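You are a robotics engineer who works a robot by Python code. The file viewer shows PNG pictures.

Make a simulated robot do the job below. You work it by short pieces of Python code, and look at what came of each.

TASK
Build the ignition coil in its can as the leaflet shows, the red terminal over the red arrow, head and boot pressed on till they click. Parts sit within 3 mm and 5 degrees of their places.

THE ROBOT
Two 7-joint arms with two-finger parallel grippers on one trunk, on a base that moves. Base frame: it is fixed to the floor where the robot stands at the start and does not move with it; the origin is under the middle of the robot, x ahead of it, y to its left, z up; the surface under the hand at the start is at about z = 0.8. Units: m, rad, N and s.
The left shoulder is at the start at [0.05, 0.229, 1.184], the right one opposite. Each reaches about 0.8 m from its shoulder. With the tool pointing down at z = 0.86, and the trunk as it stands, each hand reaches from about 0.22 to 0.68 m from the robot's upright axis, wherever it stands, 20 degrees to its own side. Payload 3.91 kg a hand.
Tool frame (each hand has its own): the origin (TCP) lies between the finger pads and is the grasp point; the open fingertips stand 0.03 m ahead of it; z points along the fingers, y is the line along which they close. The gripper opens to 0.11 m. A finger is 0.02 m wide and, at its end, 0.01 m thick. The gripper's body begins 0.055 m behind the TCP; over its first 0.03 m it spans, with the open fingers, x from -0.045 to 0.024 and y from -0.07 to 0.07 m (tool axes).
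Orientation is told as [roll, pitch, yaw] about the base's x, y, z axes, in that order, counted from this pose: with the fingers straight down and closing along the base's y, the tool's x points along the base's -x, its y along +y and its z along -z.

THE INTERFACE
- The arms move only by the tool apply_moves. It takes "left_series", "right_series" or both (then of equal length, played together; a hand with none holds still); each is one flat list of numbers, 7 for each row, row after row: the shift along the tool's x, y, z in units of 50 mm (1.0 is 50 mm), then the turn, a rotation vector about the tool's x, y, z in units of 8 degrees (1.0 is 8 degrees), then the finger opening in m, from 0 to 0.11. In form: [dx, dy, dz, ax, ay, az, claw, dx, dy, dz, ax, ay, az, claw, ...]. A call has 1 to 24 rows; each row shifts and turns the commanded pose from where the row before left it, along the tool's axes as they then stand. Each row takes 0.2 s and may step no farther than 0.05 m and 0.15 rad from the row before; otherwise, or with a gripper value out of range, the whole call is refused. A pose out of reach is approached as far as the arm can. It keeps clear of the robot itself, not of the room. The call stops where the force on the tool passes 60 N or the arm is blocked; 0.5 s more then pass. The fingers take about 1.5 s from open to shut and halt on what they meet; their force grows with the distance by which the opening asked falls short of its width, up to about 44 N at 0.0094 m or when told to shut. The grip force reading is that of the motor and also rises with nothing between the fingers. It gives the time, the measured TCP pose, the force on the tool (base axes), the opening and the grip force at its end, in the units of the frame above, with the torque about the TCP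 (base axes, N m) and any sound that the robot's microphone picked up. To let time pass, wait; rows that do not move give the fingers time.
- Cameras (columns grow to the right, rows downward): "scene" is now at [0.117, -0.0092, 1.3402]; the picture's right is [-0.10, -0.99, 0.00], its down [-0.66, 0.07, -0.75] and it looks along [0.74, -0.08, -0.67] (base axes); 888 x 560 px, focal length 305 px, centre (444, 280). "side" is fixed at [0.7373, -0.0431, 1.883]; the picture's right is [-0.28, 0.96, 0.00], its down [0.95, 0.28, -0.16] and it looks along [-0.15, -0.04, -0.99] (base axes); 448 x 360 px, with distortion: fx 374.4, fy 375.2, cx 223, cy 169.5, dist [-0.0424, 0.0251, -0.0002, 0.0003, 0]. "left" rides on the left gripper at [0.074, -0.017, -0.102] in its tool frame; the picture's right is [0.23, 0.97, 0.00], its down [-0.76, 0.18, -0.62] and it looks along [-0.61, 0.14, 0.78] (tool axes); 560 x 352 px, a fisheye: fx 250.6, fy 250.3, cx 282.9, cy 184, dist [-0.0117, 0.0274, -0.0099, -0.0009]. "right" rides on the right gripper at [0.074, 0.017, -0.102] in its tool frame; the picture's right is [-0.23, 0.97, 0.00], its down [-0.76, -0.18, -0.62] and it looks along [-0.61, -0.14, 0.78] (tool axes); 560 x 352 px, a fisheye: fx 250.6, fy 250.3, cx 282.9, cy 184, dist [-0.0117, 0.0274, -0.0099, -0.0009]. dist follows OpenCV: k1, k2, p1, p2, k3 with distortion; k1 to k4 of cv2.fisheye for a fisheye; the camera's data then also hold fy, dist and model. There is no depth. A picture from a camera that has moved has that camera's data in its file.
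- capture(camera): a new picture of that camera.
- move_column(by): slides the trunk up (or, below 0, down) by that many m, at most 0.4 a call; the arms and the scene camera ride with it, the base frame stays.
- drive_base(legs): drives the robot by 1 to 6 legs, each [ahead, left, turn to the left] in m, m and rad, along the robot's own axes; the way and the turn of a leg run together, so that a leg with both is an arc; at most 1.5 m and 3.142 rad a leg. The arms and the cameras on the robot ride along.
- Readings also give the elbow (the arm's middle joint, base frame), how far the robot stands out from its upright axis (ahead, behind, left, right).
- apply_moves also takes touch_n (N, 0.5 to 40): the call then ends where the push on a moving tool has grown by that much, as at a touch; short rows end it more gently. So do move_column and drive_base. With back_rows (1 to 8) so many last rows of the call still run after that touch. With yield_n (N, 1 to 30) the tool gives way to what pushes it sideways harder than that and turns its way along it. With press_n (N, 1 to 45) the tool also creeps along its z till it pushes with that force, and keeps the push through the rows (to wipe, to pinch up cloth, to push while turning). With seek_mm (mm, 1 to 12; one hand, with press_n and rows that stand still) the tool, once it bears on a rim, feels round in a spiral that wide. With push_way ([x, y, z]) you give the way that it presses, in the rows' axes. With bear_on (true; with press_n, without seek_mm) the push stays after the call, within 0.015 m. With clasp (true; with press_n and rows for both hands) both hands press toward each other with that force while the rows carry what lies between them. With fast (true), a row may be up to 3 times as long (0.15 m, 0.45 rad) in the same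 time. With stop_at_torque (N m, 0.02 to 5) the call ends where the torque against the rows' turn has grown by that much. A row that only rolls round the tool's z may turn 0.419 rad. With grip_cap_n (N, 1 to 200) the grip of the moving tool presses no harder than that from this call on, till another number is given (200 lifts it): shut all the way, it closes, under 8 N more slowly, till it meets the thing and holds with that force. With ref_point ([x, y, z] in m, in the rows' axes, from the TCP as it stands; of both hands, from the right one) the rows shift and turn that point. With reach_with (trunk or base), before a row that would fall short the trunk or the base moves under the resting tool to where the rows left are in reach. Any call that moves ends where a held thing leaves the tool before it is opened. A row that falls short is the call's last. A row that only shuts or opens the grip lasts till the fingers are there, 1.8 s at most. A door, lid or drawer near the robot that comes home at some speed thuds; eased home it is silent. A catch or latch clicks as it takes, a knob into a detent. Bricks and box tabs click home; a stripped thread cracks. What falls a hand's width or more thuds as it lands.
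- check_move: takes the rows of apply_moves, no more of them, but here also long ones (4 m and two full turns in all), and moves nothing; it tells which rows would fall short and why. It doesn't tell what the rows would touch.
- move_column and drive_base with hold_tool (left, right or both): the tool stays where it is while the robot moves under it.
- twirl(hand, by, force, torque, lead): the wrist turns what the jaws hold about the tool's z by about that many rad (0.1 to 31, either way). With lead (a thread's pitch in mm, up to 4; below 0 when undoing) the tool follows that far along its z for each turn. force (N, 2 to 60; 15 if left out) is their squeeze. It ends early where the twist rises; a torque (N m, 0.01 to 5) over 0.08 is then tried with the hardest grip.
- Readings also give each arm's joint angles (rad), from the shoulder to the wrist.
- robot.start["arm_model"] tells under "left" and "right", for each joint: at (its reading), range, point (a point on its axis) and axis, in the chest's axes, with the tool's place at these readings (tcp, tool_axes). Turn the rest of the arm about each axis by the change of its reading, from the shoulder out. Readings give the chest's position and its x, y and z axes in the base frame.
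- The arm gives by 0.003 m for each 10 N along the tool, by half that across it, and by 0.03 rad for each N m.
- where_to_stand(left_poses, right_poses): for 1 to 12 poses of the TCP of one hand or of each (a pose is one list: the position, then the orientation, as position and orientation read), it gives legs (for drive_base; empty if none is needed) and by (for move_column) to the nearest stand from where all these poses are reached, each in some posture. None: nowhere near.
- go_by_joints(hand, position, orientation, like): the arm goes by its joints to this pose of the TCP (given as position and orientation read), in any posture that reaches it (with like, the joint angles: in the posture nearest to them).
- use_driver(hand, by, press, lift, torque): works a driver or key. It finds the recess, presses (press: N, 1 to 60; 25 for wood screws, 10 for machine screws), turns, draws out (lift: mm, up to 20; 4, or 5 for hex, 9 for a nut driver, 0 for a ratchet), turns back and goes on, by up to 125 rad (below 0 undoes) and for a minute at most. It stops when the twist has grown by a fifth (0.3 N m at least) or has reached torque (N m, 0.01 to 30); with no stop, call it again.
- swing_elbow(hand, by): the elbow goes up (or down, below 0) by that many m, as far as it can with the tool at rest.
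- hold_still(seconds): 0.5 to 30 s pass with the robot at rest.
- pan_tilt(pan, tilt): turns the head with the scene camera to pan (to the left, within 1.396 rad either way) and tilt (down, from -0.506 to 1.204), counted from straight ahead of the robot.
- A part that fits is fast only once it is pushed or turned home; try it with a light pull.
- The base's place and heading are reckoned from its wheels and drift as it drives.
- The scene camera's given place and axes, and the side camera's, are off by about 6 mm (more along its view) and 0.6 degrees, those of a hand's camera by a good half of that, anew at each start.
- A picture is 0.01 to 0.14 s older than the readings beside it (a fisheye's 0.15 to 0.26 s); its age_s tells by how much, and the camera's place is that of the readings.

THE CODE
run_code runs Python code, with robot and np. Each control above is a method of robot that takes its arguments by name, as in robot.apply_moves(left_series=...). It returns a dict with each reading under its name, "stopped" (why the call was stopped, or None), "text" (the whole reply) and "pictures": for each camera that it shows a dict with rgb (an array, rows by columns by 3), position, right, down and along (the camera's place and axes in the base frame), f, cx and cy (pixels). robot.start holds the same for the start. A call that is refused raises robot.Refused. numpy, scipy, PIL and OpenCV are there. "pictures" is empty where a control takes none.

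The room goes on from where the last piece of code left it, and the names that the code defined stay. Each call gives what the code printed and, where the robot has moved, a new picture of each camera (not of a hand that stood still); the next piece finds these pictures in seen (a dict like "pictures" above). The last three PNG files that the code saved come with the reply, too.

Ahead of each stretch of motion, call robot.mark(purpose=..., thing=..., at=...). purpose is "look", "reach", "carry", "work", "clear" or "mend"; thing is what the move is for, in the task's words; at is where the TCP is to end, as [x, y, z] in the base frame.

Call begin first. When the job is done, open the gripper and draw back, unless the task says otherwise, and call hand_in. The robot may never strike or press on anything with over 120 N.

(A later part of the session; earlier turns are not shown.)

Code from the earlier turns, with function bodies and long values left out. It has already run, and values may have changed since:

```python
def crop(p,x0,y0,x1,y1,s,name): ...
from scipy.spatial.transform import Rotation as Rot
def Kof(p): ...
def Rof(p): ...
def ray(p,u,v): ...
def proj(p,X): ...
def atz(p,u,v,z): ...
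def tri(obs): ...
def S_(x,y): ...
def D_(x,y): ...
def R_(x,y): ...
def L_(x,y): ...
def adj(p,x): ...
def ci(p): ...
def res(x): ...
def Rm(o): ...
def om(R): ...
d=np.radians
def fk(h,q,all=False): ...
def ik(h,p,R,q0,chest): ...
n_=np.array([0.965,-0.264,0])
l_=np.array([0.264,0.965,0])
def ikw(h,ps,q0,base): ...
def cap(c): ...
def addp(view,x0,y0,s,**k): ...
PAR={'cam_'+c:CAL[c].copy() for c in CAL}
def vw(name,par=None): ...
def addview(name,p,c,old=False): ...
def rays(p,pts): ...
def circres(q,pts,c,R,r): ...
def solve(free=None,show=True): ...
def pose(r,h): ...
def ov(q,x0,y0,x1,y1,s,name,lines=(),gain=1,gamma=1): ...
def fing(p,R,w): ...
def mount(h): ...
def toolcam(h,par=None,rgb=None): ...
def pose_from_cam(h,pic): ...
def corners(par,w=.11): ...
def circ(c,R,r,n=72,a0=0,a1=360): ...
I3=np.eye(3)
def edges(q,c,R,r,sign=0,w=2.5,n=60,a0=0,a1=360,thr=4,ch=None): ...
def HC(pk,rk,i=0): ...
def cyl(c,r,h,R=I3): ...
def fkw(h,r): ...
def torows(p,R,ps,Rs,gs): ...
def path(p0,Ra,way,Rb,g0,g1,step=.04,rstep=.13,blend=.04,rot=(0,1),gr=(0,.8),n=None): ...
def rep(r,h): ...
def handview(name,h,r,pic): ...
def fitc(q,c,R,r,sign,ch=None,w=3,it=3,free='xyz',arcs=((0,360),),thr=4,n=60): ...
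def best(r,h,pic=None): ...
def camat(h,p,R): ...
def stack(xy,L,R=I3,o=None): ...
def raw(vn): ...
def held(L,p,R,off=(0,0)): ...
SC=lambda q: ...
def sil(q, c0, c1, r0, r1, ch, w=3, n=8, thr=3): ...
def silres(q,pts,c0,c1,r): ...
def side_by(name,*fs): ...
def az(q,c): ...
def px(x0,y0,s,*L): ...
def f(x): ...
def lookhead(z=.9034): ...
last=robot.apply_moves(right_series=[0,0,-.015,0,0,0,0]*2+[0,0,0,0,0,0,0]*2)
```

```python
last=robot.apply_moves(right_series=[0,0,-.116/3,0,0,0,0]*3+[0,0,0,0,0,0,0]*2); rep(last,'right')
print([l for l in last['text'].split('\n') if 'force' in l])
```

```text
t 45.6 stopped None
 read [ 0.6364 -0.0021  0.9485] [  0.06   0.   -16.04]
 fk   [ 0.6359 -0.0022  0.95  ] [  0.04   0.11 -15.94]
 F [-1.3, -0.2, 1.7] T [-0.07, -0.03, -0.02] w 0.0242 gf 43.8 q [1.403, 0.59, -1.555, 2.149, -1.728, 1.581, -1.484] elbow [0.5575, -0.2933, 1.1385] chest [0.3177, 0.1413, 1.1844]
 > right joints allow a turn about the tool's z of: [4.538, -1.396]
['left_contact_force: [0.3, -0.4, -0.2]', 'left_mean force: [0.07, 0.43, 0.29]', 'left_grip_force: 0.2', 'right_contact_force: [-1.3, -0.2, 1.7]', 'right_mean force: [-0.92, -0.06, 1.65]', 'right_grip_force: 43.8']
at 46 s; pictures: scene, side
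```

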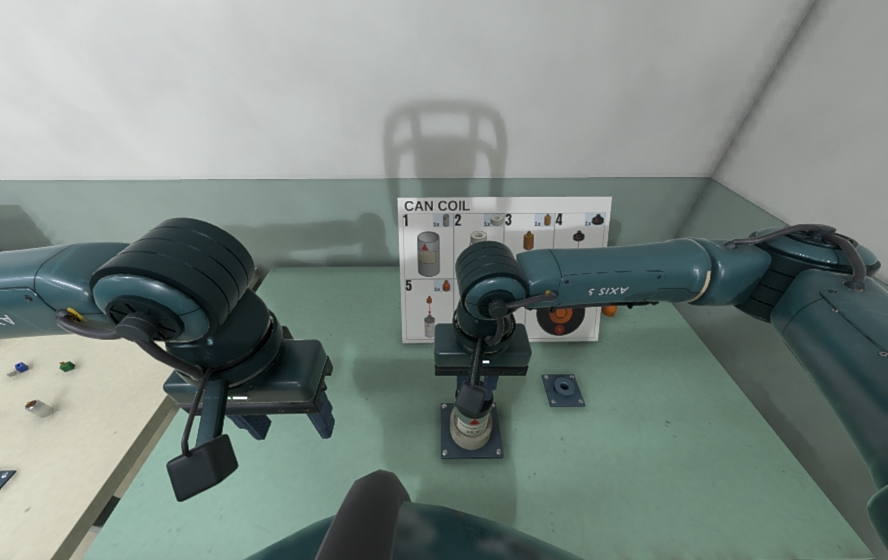

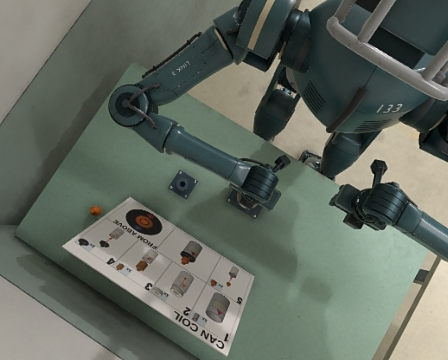

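```python
s12=cap('scene'); sd2=cap('side')
Bt=PAR['p_boot']; print(Bt)
BM=stack(Bt,[(.838,.0062),(.829,.007),(.819,.014),(.801,.014)])
q=dict(vw('scene11')); q['rgb']=s12['rgb']; ov(q,595,293,625,323,16,'t1.png',BM)
q=dict(vw('side0')); q['rgb']=sd2['rgb']; ov(q,83,198,108,223,18,'t2.png',BM)
ov(vw('right2'),195,208,230,245,13,'t3.png',BM); side_by('a.png','t1.png','t2.png','t3.png')
ov(vw('right8'),405,175,460,230,9,'t1.png',BM); ov(vw('right1'),335,115,390,190,10,'t2.png'); side_by('b.png','t1.png','t2.png')
LB=PAR['p_leafR']; LT=tri([(vw('scene0'),375+1049/6-.5,135+121/6-.5),(vw('side0'),)+D_(54,523)[1:]])[0]; print(LB,LT,LB@l_,LT@l_,Bt@l_,Bt@n_)
def box(x,y,z): return np.array([[a,b,c] for a in x for b in y for c in z])
G=np.vstack([box((-.024,.024),(-.07,.07),(-.055,-.10)),box((-.05,0),(-.02,.02),(-.055,-.10)),box((.052,.10),(-.005,.04),(-.085,-.13)),box((-.012,.012),(-.04,.04),(.03,-.055))]+[circ(np.array([0,0,z]),I3,r,12) for z,r in[(-.12,.045),(-.19,.07),(-.24,.05)]])
base=np.r_[last['chest position'],last['robot x, y, heading'][2]]; qn=np.array(last['right_joint angles'])
for yaw in [-105,-120,-135,-150,-165]:
  for pit in [25,30,35]:
    Rr=Rm([0,d(pit),d(yaw)]); tp=np.r_[Bt[:2],.814]-.022*Rr[:,2]; X=G@Rr.T+tp
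    q_,e1,e2,el=ikw('right',list(tp)+[0,d(pit),d(yaw)],qn,base)
    print(yaw,pit,'leaf gap',round(LB@l_-(X@l_).max(),3),'wall',round((X@l_).min()+.415,3),'minz',X[:,2].min().round(3),q_.round(2),round(e1,1))
```

```text
[ 0.8011 -0.4114  0.8363]
[ 0.7332 -0.3295  0.8066] [ 0.8776 -0.3676  1.0657] -0.12438714714965607 -0.12302409067413589 -0.18552621014565046 0.8816377936952455
-105 25 leaf gap 0.015 wall 0.075 minz 0.802 [ 1.21  0.59 -1.21  0.13 -1.36  1.43 -2.04] 10.9
-105 30 leaf gap 0.028 wall 0.057 minz 0.801 [ 1.19  0.61 -1.21  0.13 -1.28  1.45 -2.07] 16.0
-105 35 leaf gap 0.04 wall 0.04 minz 0.801 [ 1.18  0.63 -1.25  0.13 -1.16  1.46 -2.1 ] 21.4
-120 25 leaf gap 0.016 wall 0.077 minz 0.802 [ 1.18  0.64 -1.18  0.21 -1.34  1.37 -1.79] 0.0
-120 30 leaf gap 0.028 wall 0.059 minz 0.801 [ 1.17  0.62 -1.13  0.13 -1.29  1.39 -1.87] 3.1
-120 35 leaf gap 0.037 wall 0.042 minz 0.801 [ 1.15  0.64 -1.09  0.13 -1.23  1.4  -1.91] 6.7
-135 25 leaf gap 0.019 wall 0.088 minz 0.802 [ 1.08  0.86 -1.23  0.68 -1.3   1.16 -1.33] 0.0
-135 30 leaf gap 0.029 wall 0.072 minz 0.801 [ 1.04  0.87 -1.17  0.65 -1.22  1.16 -1.41] 0.0
-135 35 leaf gap 0.029 wall 0.057 minz 0.801 [ 1.    0.86 -1.1   0.6  -1.15  1.17 -1.49] 0.0
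-150 25 leaf gap 0.02 wall 0.099 minz 0.802 [ 1.07  0.96 -1.31  0.9  -1.33  0.99 -0.94] 0.0
-150 30 leaf gap 0.023 wall 0.089 minz 0.801 [ 1.02  0.99 -1.27  0.91 -1.24  0.93 -1.02] 0.0
-150 35 leaf gap 0.023 wall 0.077 minz 0.801 [ 0.96  1.01 -1.21  0.92 -1.14  0.89 -1.12] 0.0
-165 25 leaf gap 0.006 wall 0.118 minz 0.802 [ 1.08  1.03 -1.39  1.06 -1.45  0.85 -0.53] 0.0
-165 30 leaf gap 0.01 wall 0.11 minz 0.801 [ 1.05  1.07 -1.38  1.1  -1.37  0.75 -0.59] 0.0
-165 35 leaf gap 0.013 wall 0.103 minz 0.801 [ 1.    1.1  -1.37  1.13 -1.27  0.65 -0.67] 0.0
at 46 s; pictures: a.png, b.png
```

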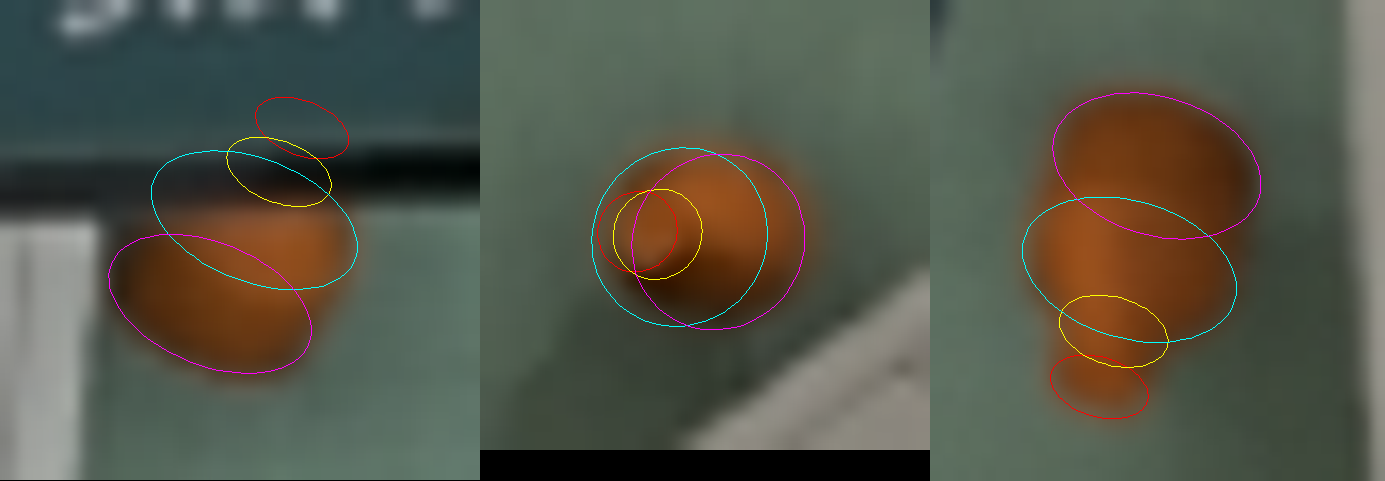

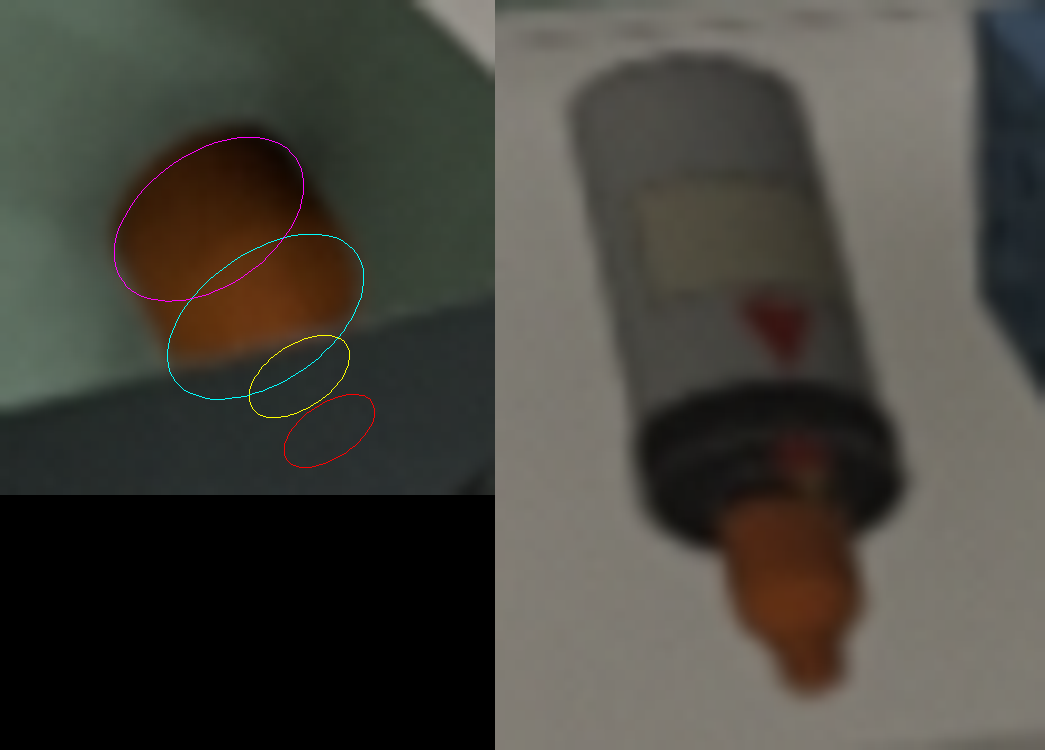

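```python
last=robot.apply_moves(right_series=[0,0,-.027,0,0,0,0]*2+[0,0,0,0,0,0,0]*2); rep(last,'right')
print([l for l in last['text'].split('\n') if 'right_mean' in l])
def unroll(p,R,rows):
    out=[]
    for r in np.array(rows).reshape(-1,7):
        p=p+R@r[:3]*.05; R=R@Rot.from_rotvec(r[3:6]*d(8)).as_matrix(); out.append((p,R))
    return out
LP=np.array([LB+(LT-LB)*t+l_*u for t in np.linspace(0,1,40) for u in np.linspace(0,.41,42)]+[LB+n_*u for u in np.linspace(0,.2,20)])
from scipy.spatial import cKDTree
KT=cKDTree(LP)
p,R=best(last,'right'); RB=Rm([0,d(30),d(-135)])
gp=np.array([.8003,-.4104,.809])-RB@[-.004,0,.03]; pre=gp+[0,0,.042]; print(gp)
r0=[0,0,.03,0,0,0,.034]
p0=p.copy()
r1=torows(p0,R,[p0+[0,0,z] for z in(.01,.03)],[R]*2,[.036]*2); p1=p0+[0,0,.03]
r2=path(p1,R,[p1+[0,-.03,.015],[.66,-.30,.96],pre+[-.03,-.02,.035],pre],RB,.036,.046,step=.045,rstep=.14,blend=.08,rot=(0,.9))
ROWS=r1+r2; print(len(ROWS)//7,robot.check_move(right_series=ROWS[:168])['text'])
for a,B in unroll(p0,R,ROWS):
    X=G@B.T+a; print(a.round(3),'leaf',KT.query(X)[0].min().round(3),'wall',round((X@l_).min()+.415,3),'z',X[:,2].min().round(3))
```

```text
t 46.5 stopped None
 read [ 0.6364 -0.0022  0.9485] [  0.     0.06 -16.04]
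 fk   [ 0.6361 -0.0022  0.9499] [  0.04   0.12 -15.94]
 F [0.2, 0.7, -2.5] T [0.06, -0.03, 0.0] w 0.0242 gf 44.2 q [1.403, 0.59, -1.555, 2.149, -1.728, 1.581, -1.484] elbow [0.5575, -0.2933, 1.1385] chest [0.318, 0.1413, 1.1844]
 > right joints allow a turn about the tool's z of: [4.538, -1.396]
['right_mean force: [0.06, 0.42, -3.44]']
[ 0.7921 -0.4186  0.837 ]
22 every row is in reach
[ 0.636 -0.002  0.959] leaf 0.207 wall 0.51 z 0.929
[ 0.636 -0.002  0.979] leaf 0.216 wall 0.51 z 0.949
[ 0.636 -0.012  0.985] leaf 0.215 wall 0.497 z 0.953
[ 0.637 -0.028  0.989] leaf 0.211 wall 0.477 z 0.957
[ 0.638 -0.047  0.99 ] leaf 0.203 wall 0.453 z 0.957
[ 0.64  -0.071  0.989] leaf 0.192 wall 0.426 z 0.954
[ 0.642 -0.097  0.986] leaf 0.181 wall 0.394 z 0.951
[ 0.645 -0.126  0.982] leaf 0.167 wall 0.359 z 0.946
[ 0.647 -0.157  0.978] leaf 0.154 wall 0.324 z 0.942
[ 0.65  -0.189  0.974] leaf 0.14 wall 0.288 z 0.937
[ 0.653 -0.222  0.97 ] leaf 0.125 wall 0.252 z 0.932
[ 0.658 -0.255  0.965] leaf 0.11 wall 0.214 z 0.927
[ 0.667 -0.288  0.959] leaf 0.091 wall 0.18 z 0.922
[ 0.679 -0.318  0.952] leaf 0.069 wall 0.15 z 0.915
[ 0.695 -0.346  0.945] leaf 0.052 wall 0.125 z 0.908
[ 0.712 -0.37   0.937] leaf 0.038 wall 0.101 z 0.901
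[ 0.729 -0.392  0.929] leaf 0.049 wall 0.081 z 0.894
[ 0.745 -0.412  0.92 ] leaf 0.058 wall 0.066 z 0.886
[ 0.761 -0.426  0.91 ] leaf 0.05 wall 0.057 z 0.877
[ 0.776 -0.429  0.898] leaf 0.044 wall 0.058 z 0.866
[ 0.785 -0.423  0.887] leaf 0.038 wall 0.066 z 0.855
[ 0.792 -0.419  0.879] leaf 0.033 wall 0.073 z 0.847
at 47 s; pictures: scene, side
```

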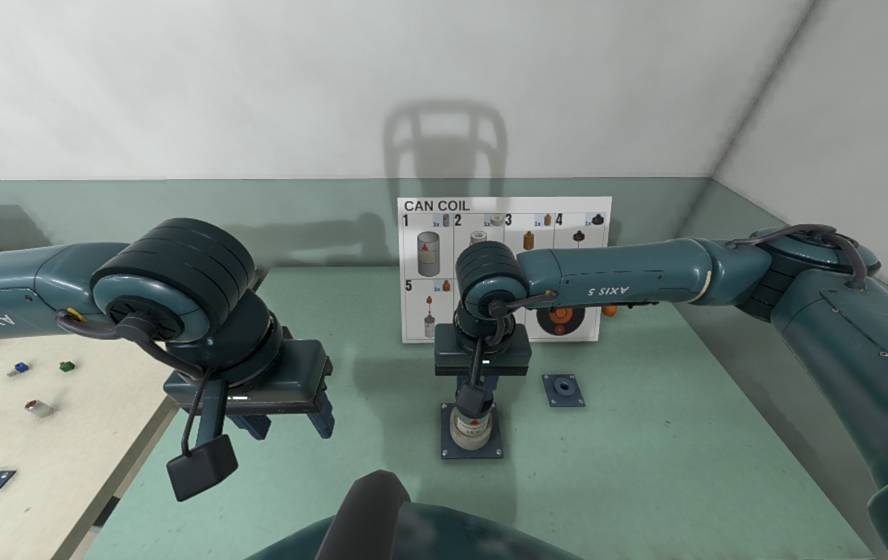

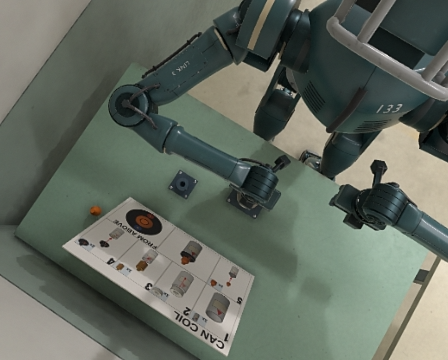

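```python
robot.mark(purpose='clear',thing='head',at=[0.636,-0.002,0.979])
last=robot.apply_moves(right_series=[0,0,.03,0,0,0,.03, 0,0,0,0,0,0,.036]); print(last['right_gripper_width'],last['right_contact_force'])
robot.mark(purpose='reach',thing='boot',at=[float(x) for x in gp])
last=robot.apply_moves(right_series=ROWS); rep(last,'right')
```

```text
0.0364 [0.5, -0.2, 0.0]
t 51.8 stopped None
 read [ 0.7926 -0.4174  0.8783] [  -0.11   29.85 -134.87]
 fk   [ 0.7923 -0.4169  0.8779] [  -0.03   29.81 -134.9 ]
 F [0.2, 0.4, 0.7] T [0.01, 0.04, 0.02] w 0.0455 gf 0.0 q [1.171, 0.967, -1.344, 0.803, -1.143, 1.161, -1.311] elbow [0.4592, -0.3631, 1.1168] chest [0.3181, 0.1429, 1.1839]
 > right joints allow a turn about the tool's z of: [4.363, -1.571]
at 52 s; pictures: scene, right, side
```

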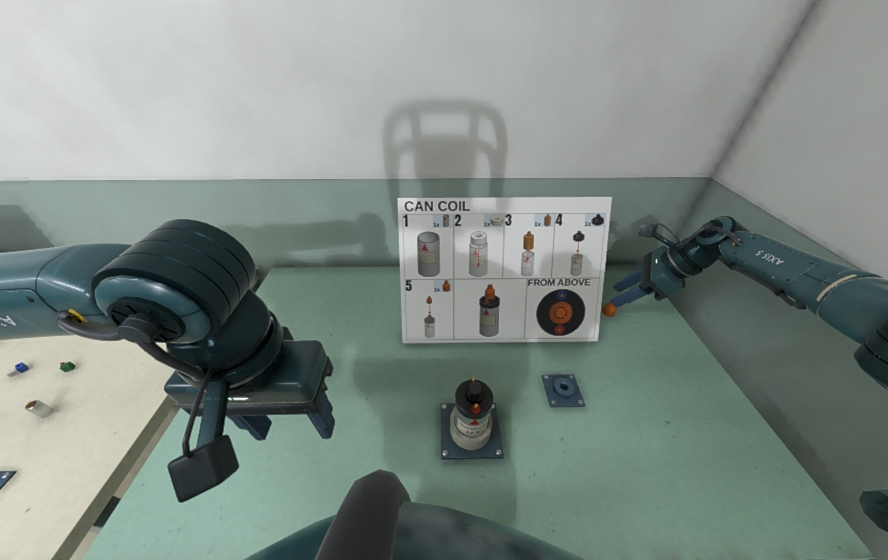

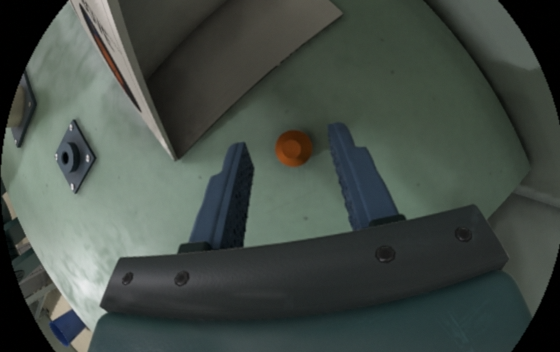

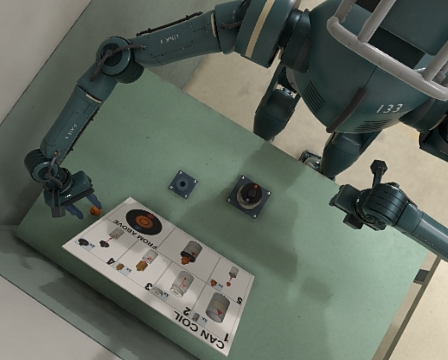

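```python
b13=cap('right'); p,R=handview('right13','right',last,b13); q=vw('right13'); print(p,pose_from_cam('right',b13)[0],pre)
c,r_,e,sd_=fitc(q,np.r_[Bt[:2],.819],I3,.014,-1,ch=[1,-1,0],w=4,free='xyr'); print(c,r_,sd_,len(e))
ov(q,200,80,380,220,6,'a.png',stack(c,[(.838,.0062),(.819,r_)])+[e])
a13=cap('left'); s13=cap('scene'); handview('left13','left',last,a13); addview('scene13',s13,'scene')
C=PAR['p_can']; u_=np.array([np.cos(d(164.5)),np.sin(d(164.5)),0])
W=stack(C,[(.9034,.0281),(.9168,.0281),(.9405,.008)])
TT=[np.r_[C[:2],.931]+s*.0208*u_ for s in(1,-1)]
q=vw('left13'); ov(q,55,65,175,185,8,'b.png',W+SC(q)+[proj(q,TT)],gamma=.6)
q=vw('scene13'); ov(q,430,365,515,465,10,'c.png',W+SC(q)+[proj(q,TT)],gamma=.6)
```

```text
[ 0.792  -0.4175  0.8784] [ 0.7913 -0.4182  0.8789] [ 0.7921 -0.4186  0.879 ]
[ 0.8007 -0.4085  0.819 ] 0.013203557153328384 0.20676704796404155 60
at 52 s; pictures: a.png, b.png, c.png
```

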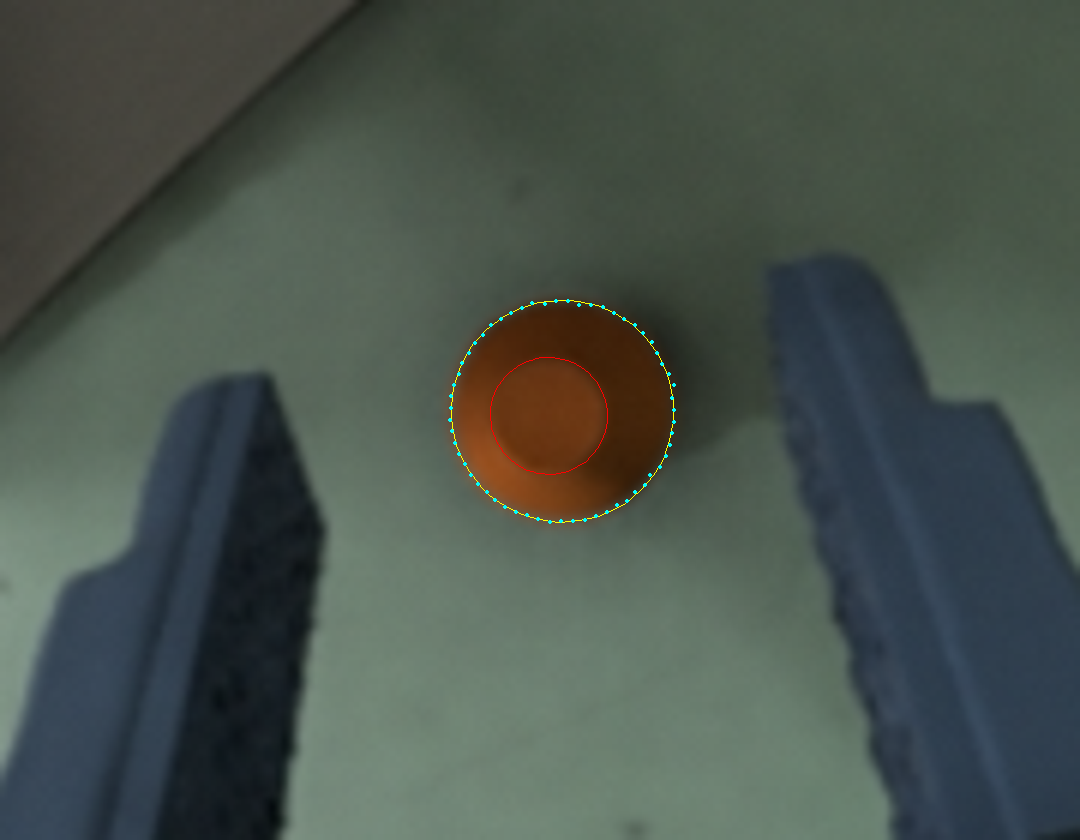

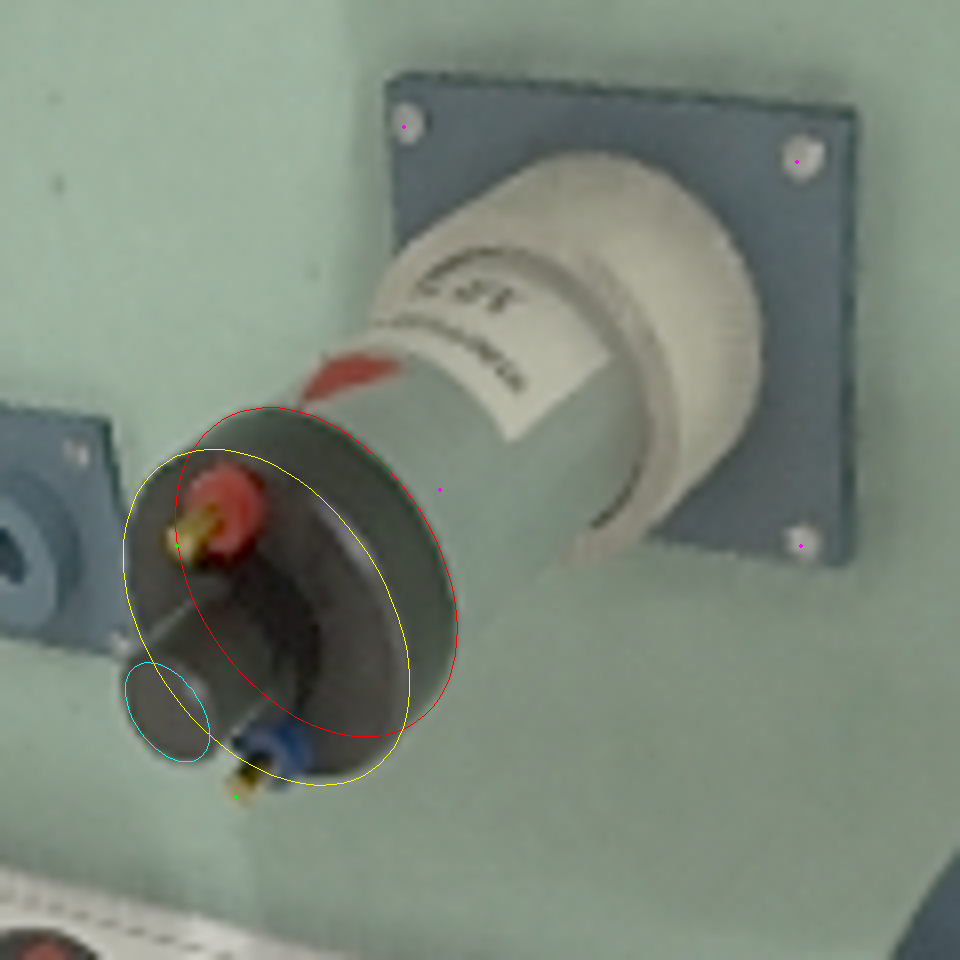

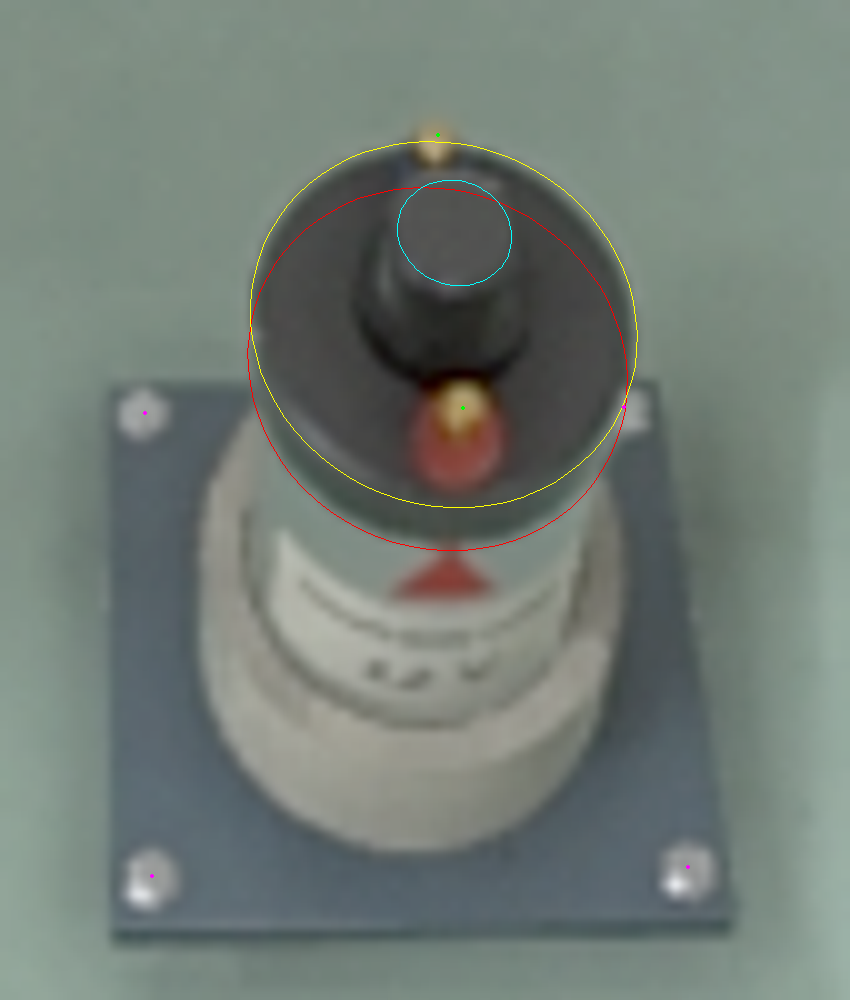

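```python
gp=np.r_[c[:2],.8095]-RB@[-.004,0,.03]
rows=path(p,R,[gp],RB,.046,.04,n=4)
last=robot.apply_moves(right_series=rows); rep(last,'right')
```

```text
t 53.2 stopped None
 read [ 0.794  -0.4171  0.8377] [   0.17   30.65 -134.76]
 fk   [ 0.7947 -0.4164  0.8378] [   0.2    30.56 -134.69]
 F [0.4, -0.6, -0.3] T [0.02, 0.0, 0.0] w 0.0395 gf 0.1 q [1.1, 0.887, -1.319, 0.667, -1.105, 1.126, -1.419] elbow [0.476, -0.3484, 1.0911] chest [0.3181, 0.1429, 1.1839]
 > right joints allow a turn about the tool's z of: [4.538, -1.571]
at 53 s; pictures: scene, right, side
```

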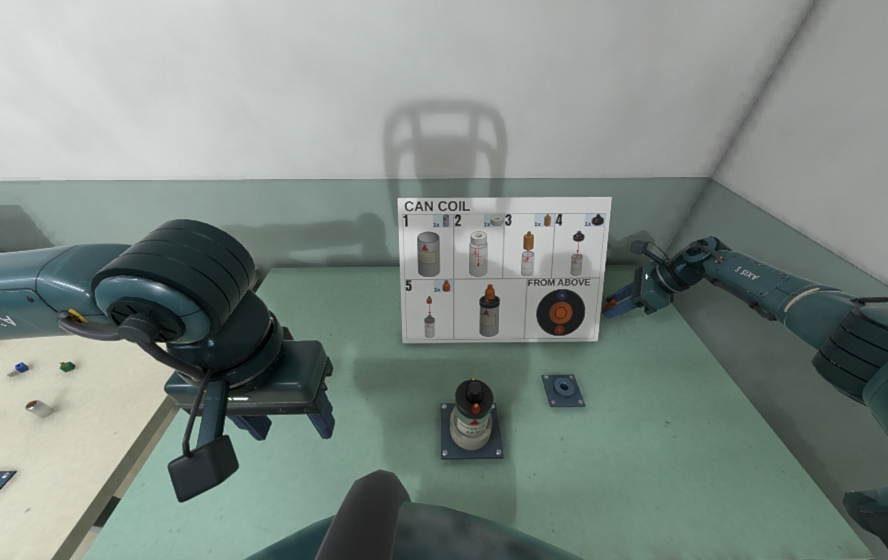

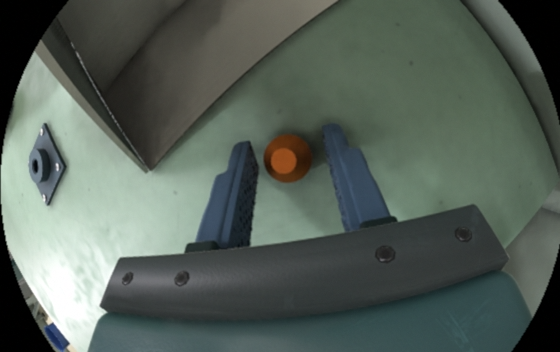

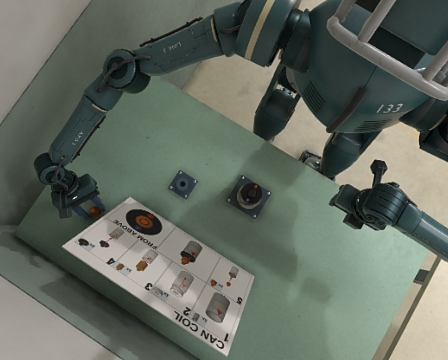

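```python
b14=cap('right'); p,R=handview('right14','right',last,b14); q=vw('right14'); print(p,gp)
c,r_,e,sd_=fitc(q,c,I3,r_,-1,ch=[1,-1,0],w=4,free='xyr'); print(c,r_,sd_,len(e),'in tool',R.T@(np.r_[c[:2],.8095]-p))
ov(q,220,100,360,210,6,'t1.png',stack(c,[(.838,.0062),(.819,r_)])+[e])
q=dict(vw('scene13')); q['rgb']=cap('scene')['rgb']; ov(q,590,275,650,330,11,'t2.png',stack(c,[(.838,.0062),(.819,r_),(.801,r_)])+fing(p,R,.04)); side_by('a.png','t1.png','t2.png')
```

```text
[ 0.7942 -0.4171  0.8376] [ 0.7926 -0.4167  0.8375]
[ 0.7992 -0.4103  0.819 ] 0.01337094593017985 0.29485530081698574 60 in tool [-0.0071 -0.0013  0.0285]
at 53 s; pictures: a.png
```

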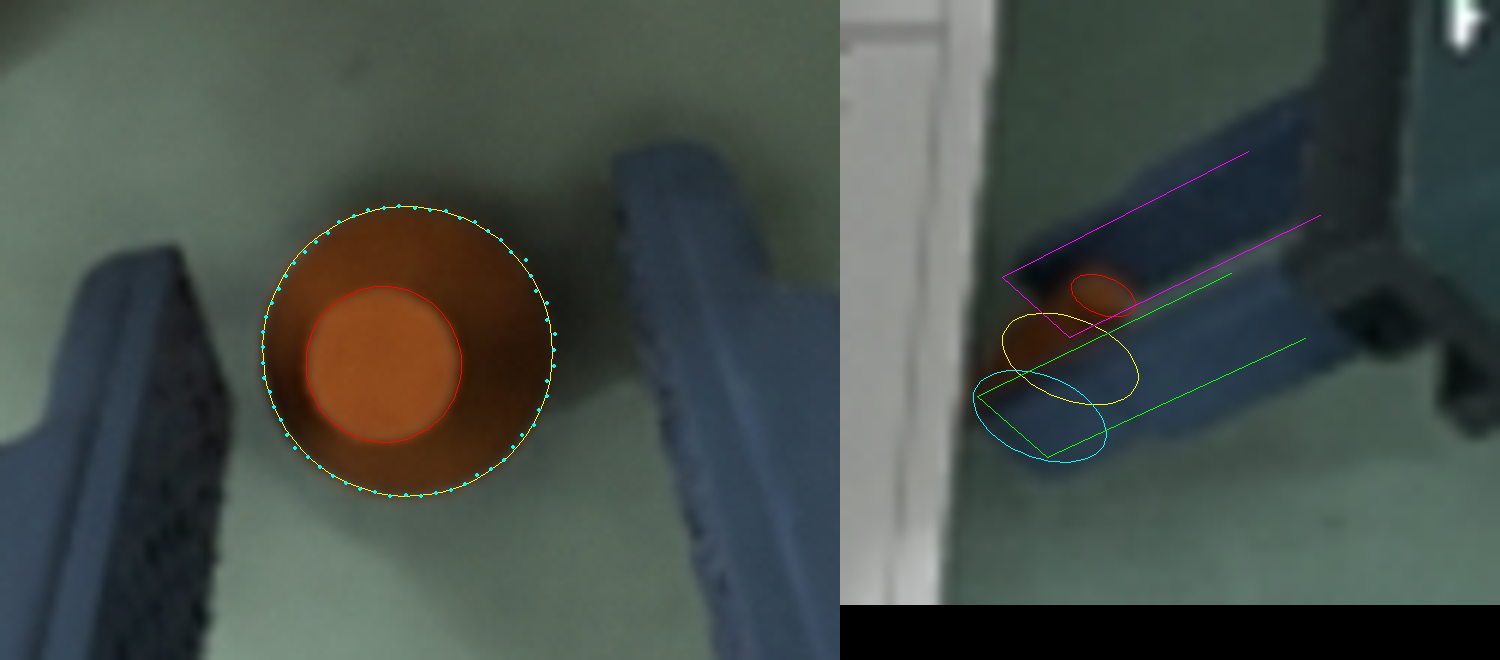

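```python
rows=[-.03,-.013,-.015,0,0,0,.037, -.03,-.013,-.015,0,0,0,.034, 0,0,0,0,0,0,0]
last=robot.apply_moves(right_series=rows); rep(last,'right')
if 0.022<last['right_gripper_width']<0.029:
    p,R=best(last,'right'); RGB=R.copy(); pGB=p.copy()
    bb=R.T@(np.r_[c[:2],.801]-p); bb[1]=0; print('boot bottom in tool',bb)
    RP=Rot.from_euler('z',d(80)).as_matrix()@R
    tg=np.r_[C[:2],.9505]-RP@bb
    rows=path(p,R,[p+[0,0,.04],[.70,-.39,.94],tg+[0,-.07,.022],tg+[0,0,.018],tg],RP,0,0,step=.045,blend=.08,rot=(.25,.95))
    U=unroll(p,R,rows); lf_=min(KT.query(G@B.T+a)[0].min() for a,B in U); wl=min(((G@B.T+a)@l_).min()+.415 for a,B in U)
    ck=robot.check_move(right_series=rows)['text']; print(len(U),lf_,wl,ck)
    if lf_>.025 and wl>.04 and 'every row' in ck:
        robot.mark(purpose='carry',thing='boot',at=[float(x) for x in tg-[0,0,.024]])
        last=robot.apply_moves(right_series=rows); rep(last,'right')
```

```text
t 54.5 stopped None
 read [ 0.7926 -0.4181  0.8369] [   0.17   30.65 -134.76]
 fk   [ 0.7916 -0.4169  0.8369] [   0.12   30.58 -134.81]
 F [-0.4, 0.9, -0.3] T [0.0, -0.02, 0.01] w 0.0255 gf 43.7 q [1.093, 0.899, -1.318, 0.684, -1.103, 1.121, -1.415] elbow [0.4711, -0.3508, 1.0959] chest [0.3181, 0.1429, 1.1839]
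 > right joints allow a turn about the tool's z of: [4.538, -1.571]
boot bottom in tool [-0.0096  0.      0.036 ]
18 0.02731467675191039 0.07206004102770724 every row is in reach
t 58.6 stopped None
 read [ 0.6413 -0.0112  0.9864] [ -0.06  30.54 -55.06]
 fk   [ 0.64   -0.0099  0.9858] [  0.04  30.56 -54.96]
 F [0.4, 0.5, 0.4] T [0.0, -0.03, 0.01] w 0.0255 gf 44.3 q [1.325, 0.768, -1.389, 1.969, -1.236, 1.443, -1.194] elbow [0.5166, -0.3317, 1.1299] chest [0.3174, 0.1425, 1.1838]
 > right joints allow a turn about the tool's z of: [4.712, -1.745]
at 59 s; pictures: scene, right, side
```

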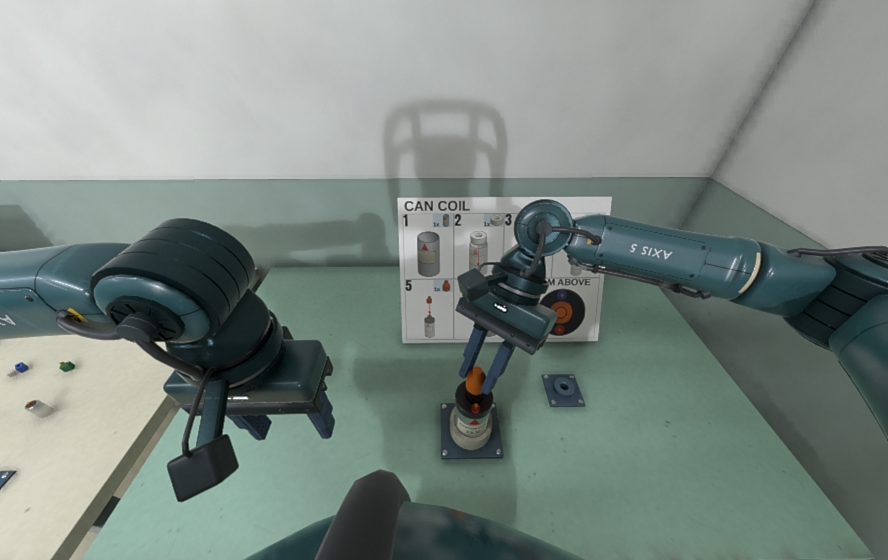

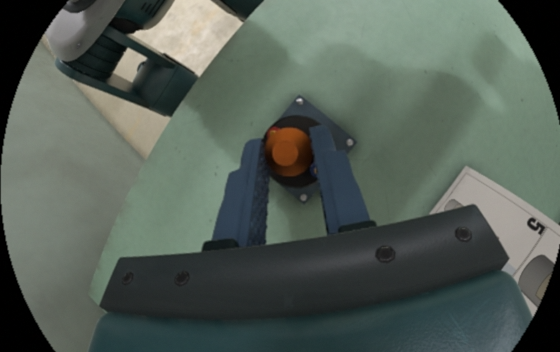

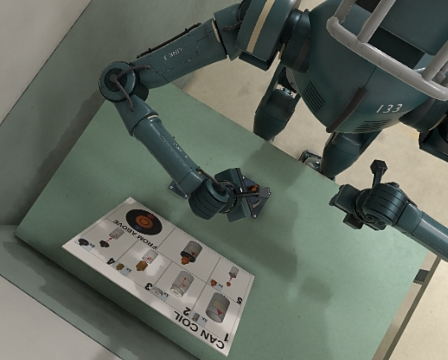

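```python
b15=cap('right'); a15=cap('left'); s15=cap('scene')
p,R=handview('right15','right',last,b15); handview('left15','left',last,a15); addview('scene15',s15,'scene'); print(p,tg)
q=vw('right15'); b0=p+R@bb
cb_,rb_,e,sd_=fitc(q,b0+[0,0,.018],I3,.0133,-1,ch=[1,0,-1],w=3,free='xy'); print('boot',cb_,rb_,sd_,len(e))
ch_,rh_,e2,sd_=fitc(q,np.r_[C[:2],.9168],I3,.028,1,w=3,free='xyr',arcs=((80,172),(262,345))); print('head',ch_,rh_,sd_,len(e2)); print('boot->head',ch_-cb_, C)
BW=lambda c:stack(c,[(b0[2]+.037,.0062),(b0[2]+.018,.0133),(b0[2],.0133)])
ov(q,235,85,365,210,8,'a.png',BW(cb_)+[circ(ch_,I3,rh_),np.vstack([e,e2])]+SC(q),gamma=.6)
W=stack(C,[(.9034,.0281)])
q=vw('left15'); ov(q,35,65,175,185,8,'b.png',BW(cb_-ch_+C)+W+SC(q),gamma=.6)
q=vw('scene15'); ov(q,430,355,515,465,9,'c.png',BW(cb_-ch_+C)+W+SC(q),gamma=.6)
```

```text
[ 0.6407 -0.0107  0.9861] [ 0.6411 -0.0099  0.9864]
boot [ 0.6339 -0.0009  0.9682] 0.0133 0.49052475875018436 58
head [ 0.635  -0.0015  0.9168] 0.0274513843916727 0.480575421163667 25
boot->head [ 0.0011 -0.0005 -0.0514] [ 0.6353 -0.0016  0.9034]
at 59 s; pictures: a.png, b.png, c.png
```

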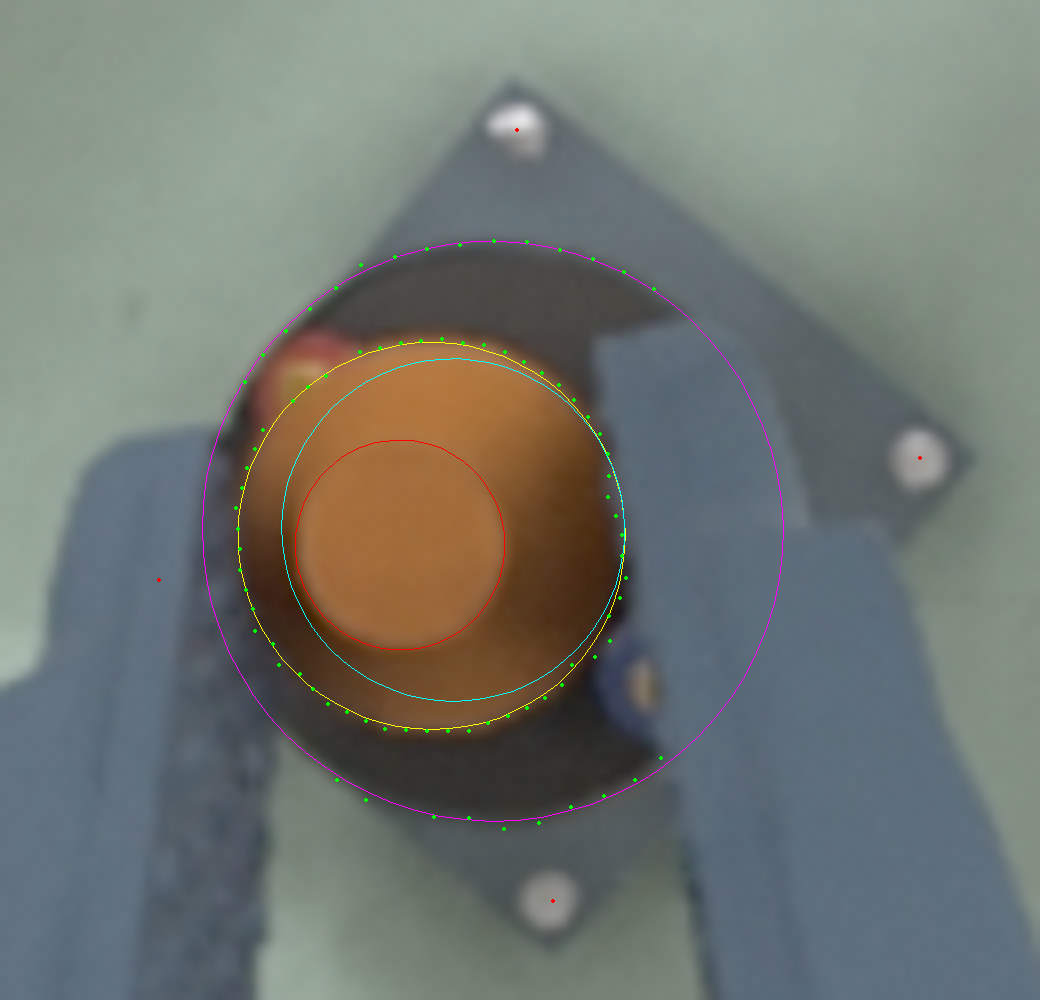

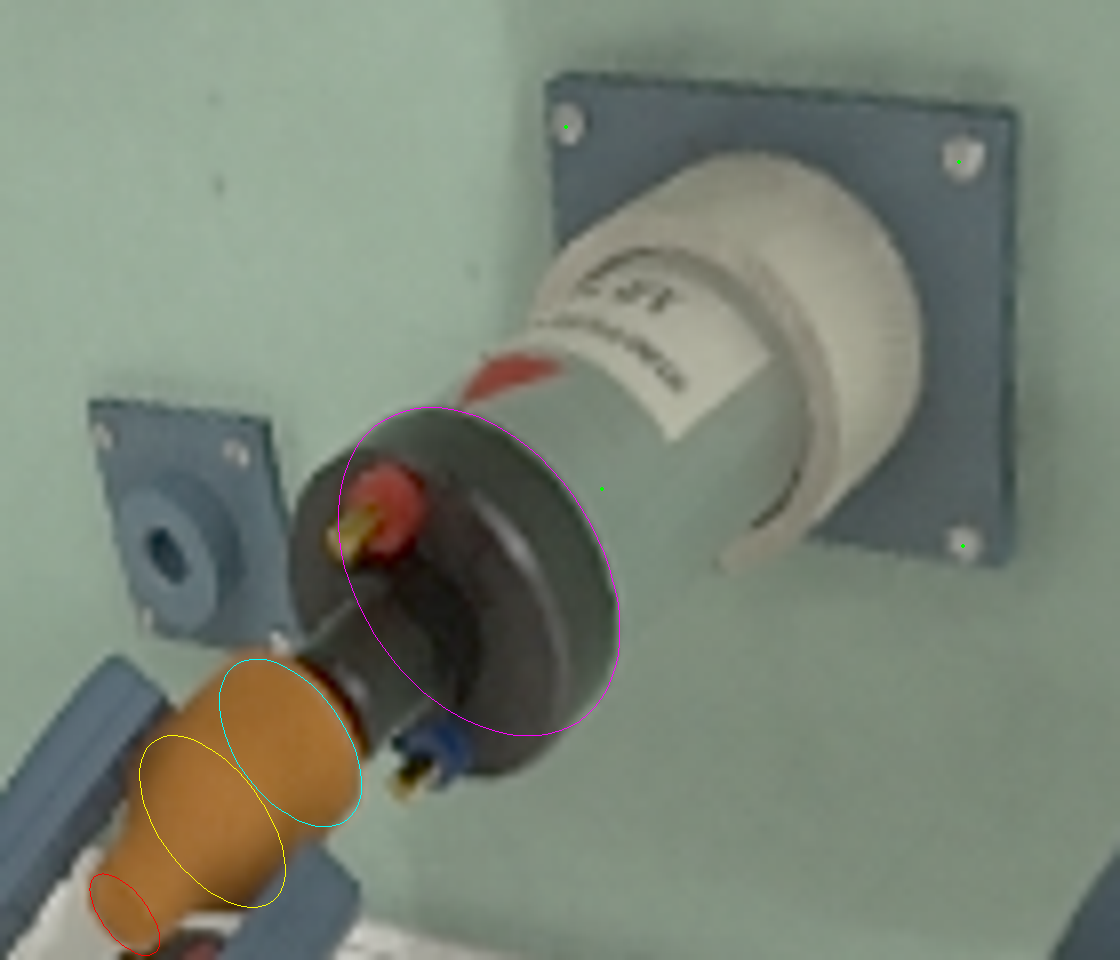

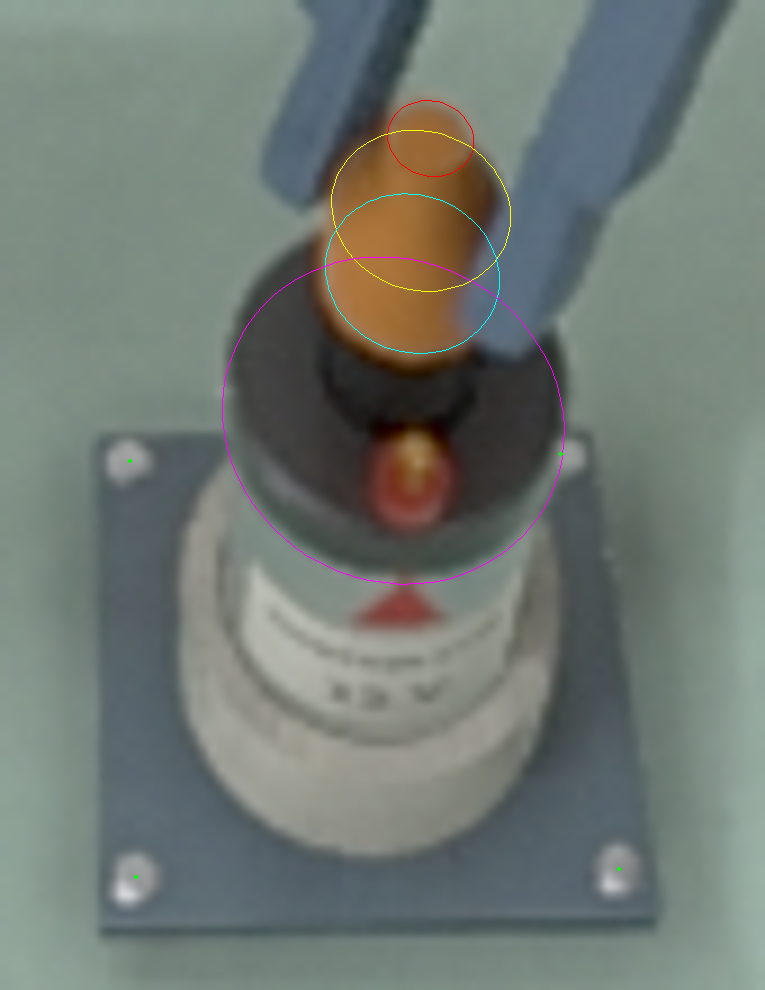

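```python
dxy=np.array([.0012,-.0006,0])
zs=[.002,.005,.008,.011,.014,.017,.019,.021,.023,.025,.027]
rows=torows(p,R,[p+dxy*min(1,(i+1)/2)-[0,0,z] for i,z in enumerate(zs)],[R]*len(zs),[0]*len(zs))
last=robot.apply_moves(right_series=rows,touch_n=6); rep(last,'right')
def lookboot():
    b=cap('right'); a=cap('left'); p,R=best(last,'right',b); print('tcp',p,'boot bottom',p+R@bb)
    q2=dict(vw('left11')); q2['rgb']=a['rgb']; q=dict(vw('scene15')); q['rgb']=cap('scene')['rgb']
    W=stack(C,[(.963,.0062),(.944,.0135),(.926,.0135)])
    ov(q,440,360,510,445,9,'t1.png',W,gamma=.6); ov(q2,45,100,130,185,9,'t2.png',W,gamma=.6); side_by('a.png','t1.png','t2.png')
lookboot()
```

```text
t 60.4 stopped stopped in row 6 (right hand): the force on the tool changed by as much as was asked; the commanded pose now lies on the row's line, as far along as the tool got
 read [ 0.6415 -0.011   0.9766] [ -0.11  30.48 -55.12]
 fk   [ 0.6424 -0.0105  0.9758] [ -0.03  30.53 -55.13]
 F [-0.4, -0.6, 0.1] T [-0.07, 0.04, 0.02] w 0.0255 gf 44.4 q [1.307, 0.764, -1.398, 1.955, -1.255, 1.433, -1.208] elbow [0.5171, -0.3293, 1.1239] chest [0.3173, 0.1424, 1.1837]
 > right joints allow a turn about the tool's z of: [4.712, -1.745]
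 > stopped in row 6 (right hand): the force on the tool changed by as much as was asked; the commanded pose now lies on the row's line, as far along as the tool got
tcp [ 0.6424 -0.0105  0.9758] boot bottom [ 0.6366 -0.0023  0.9399]
at 60 s; pictures: scene, right, side, a.png
```

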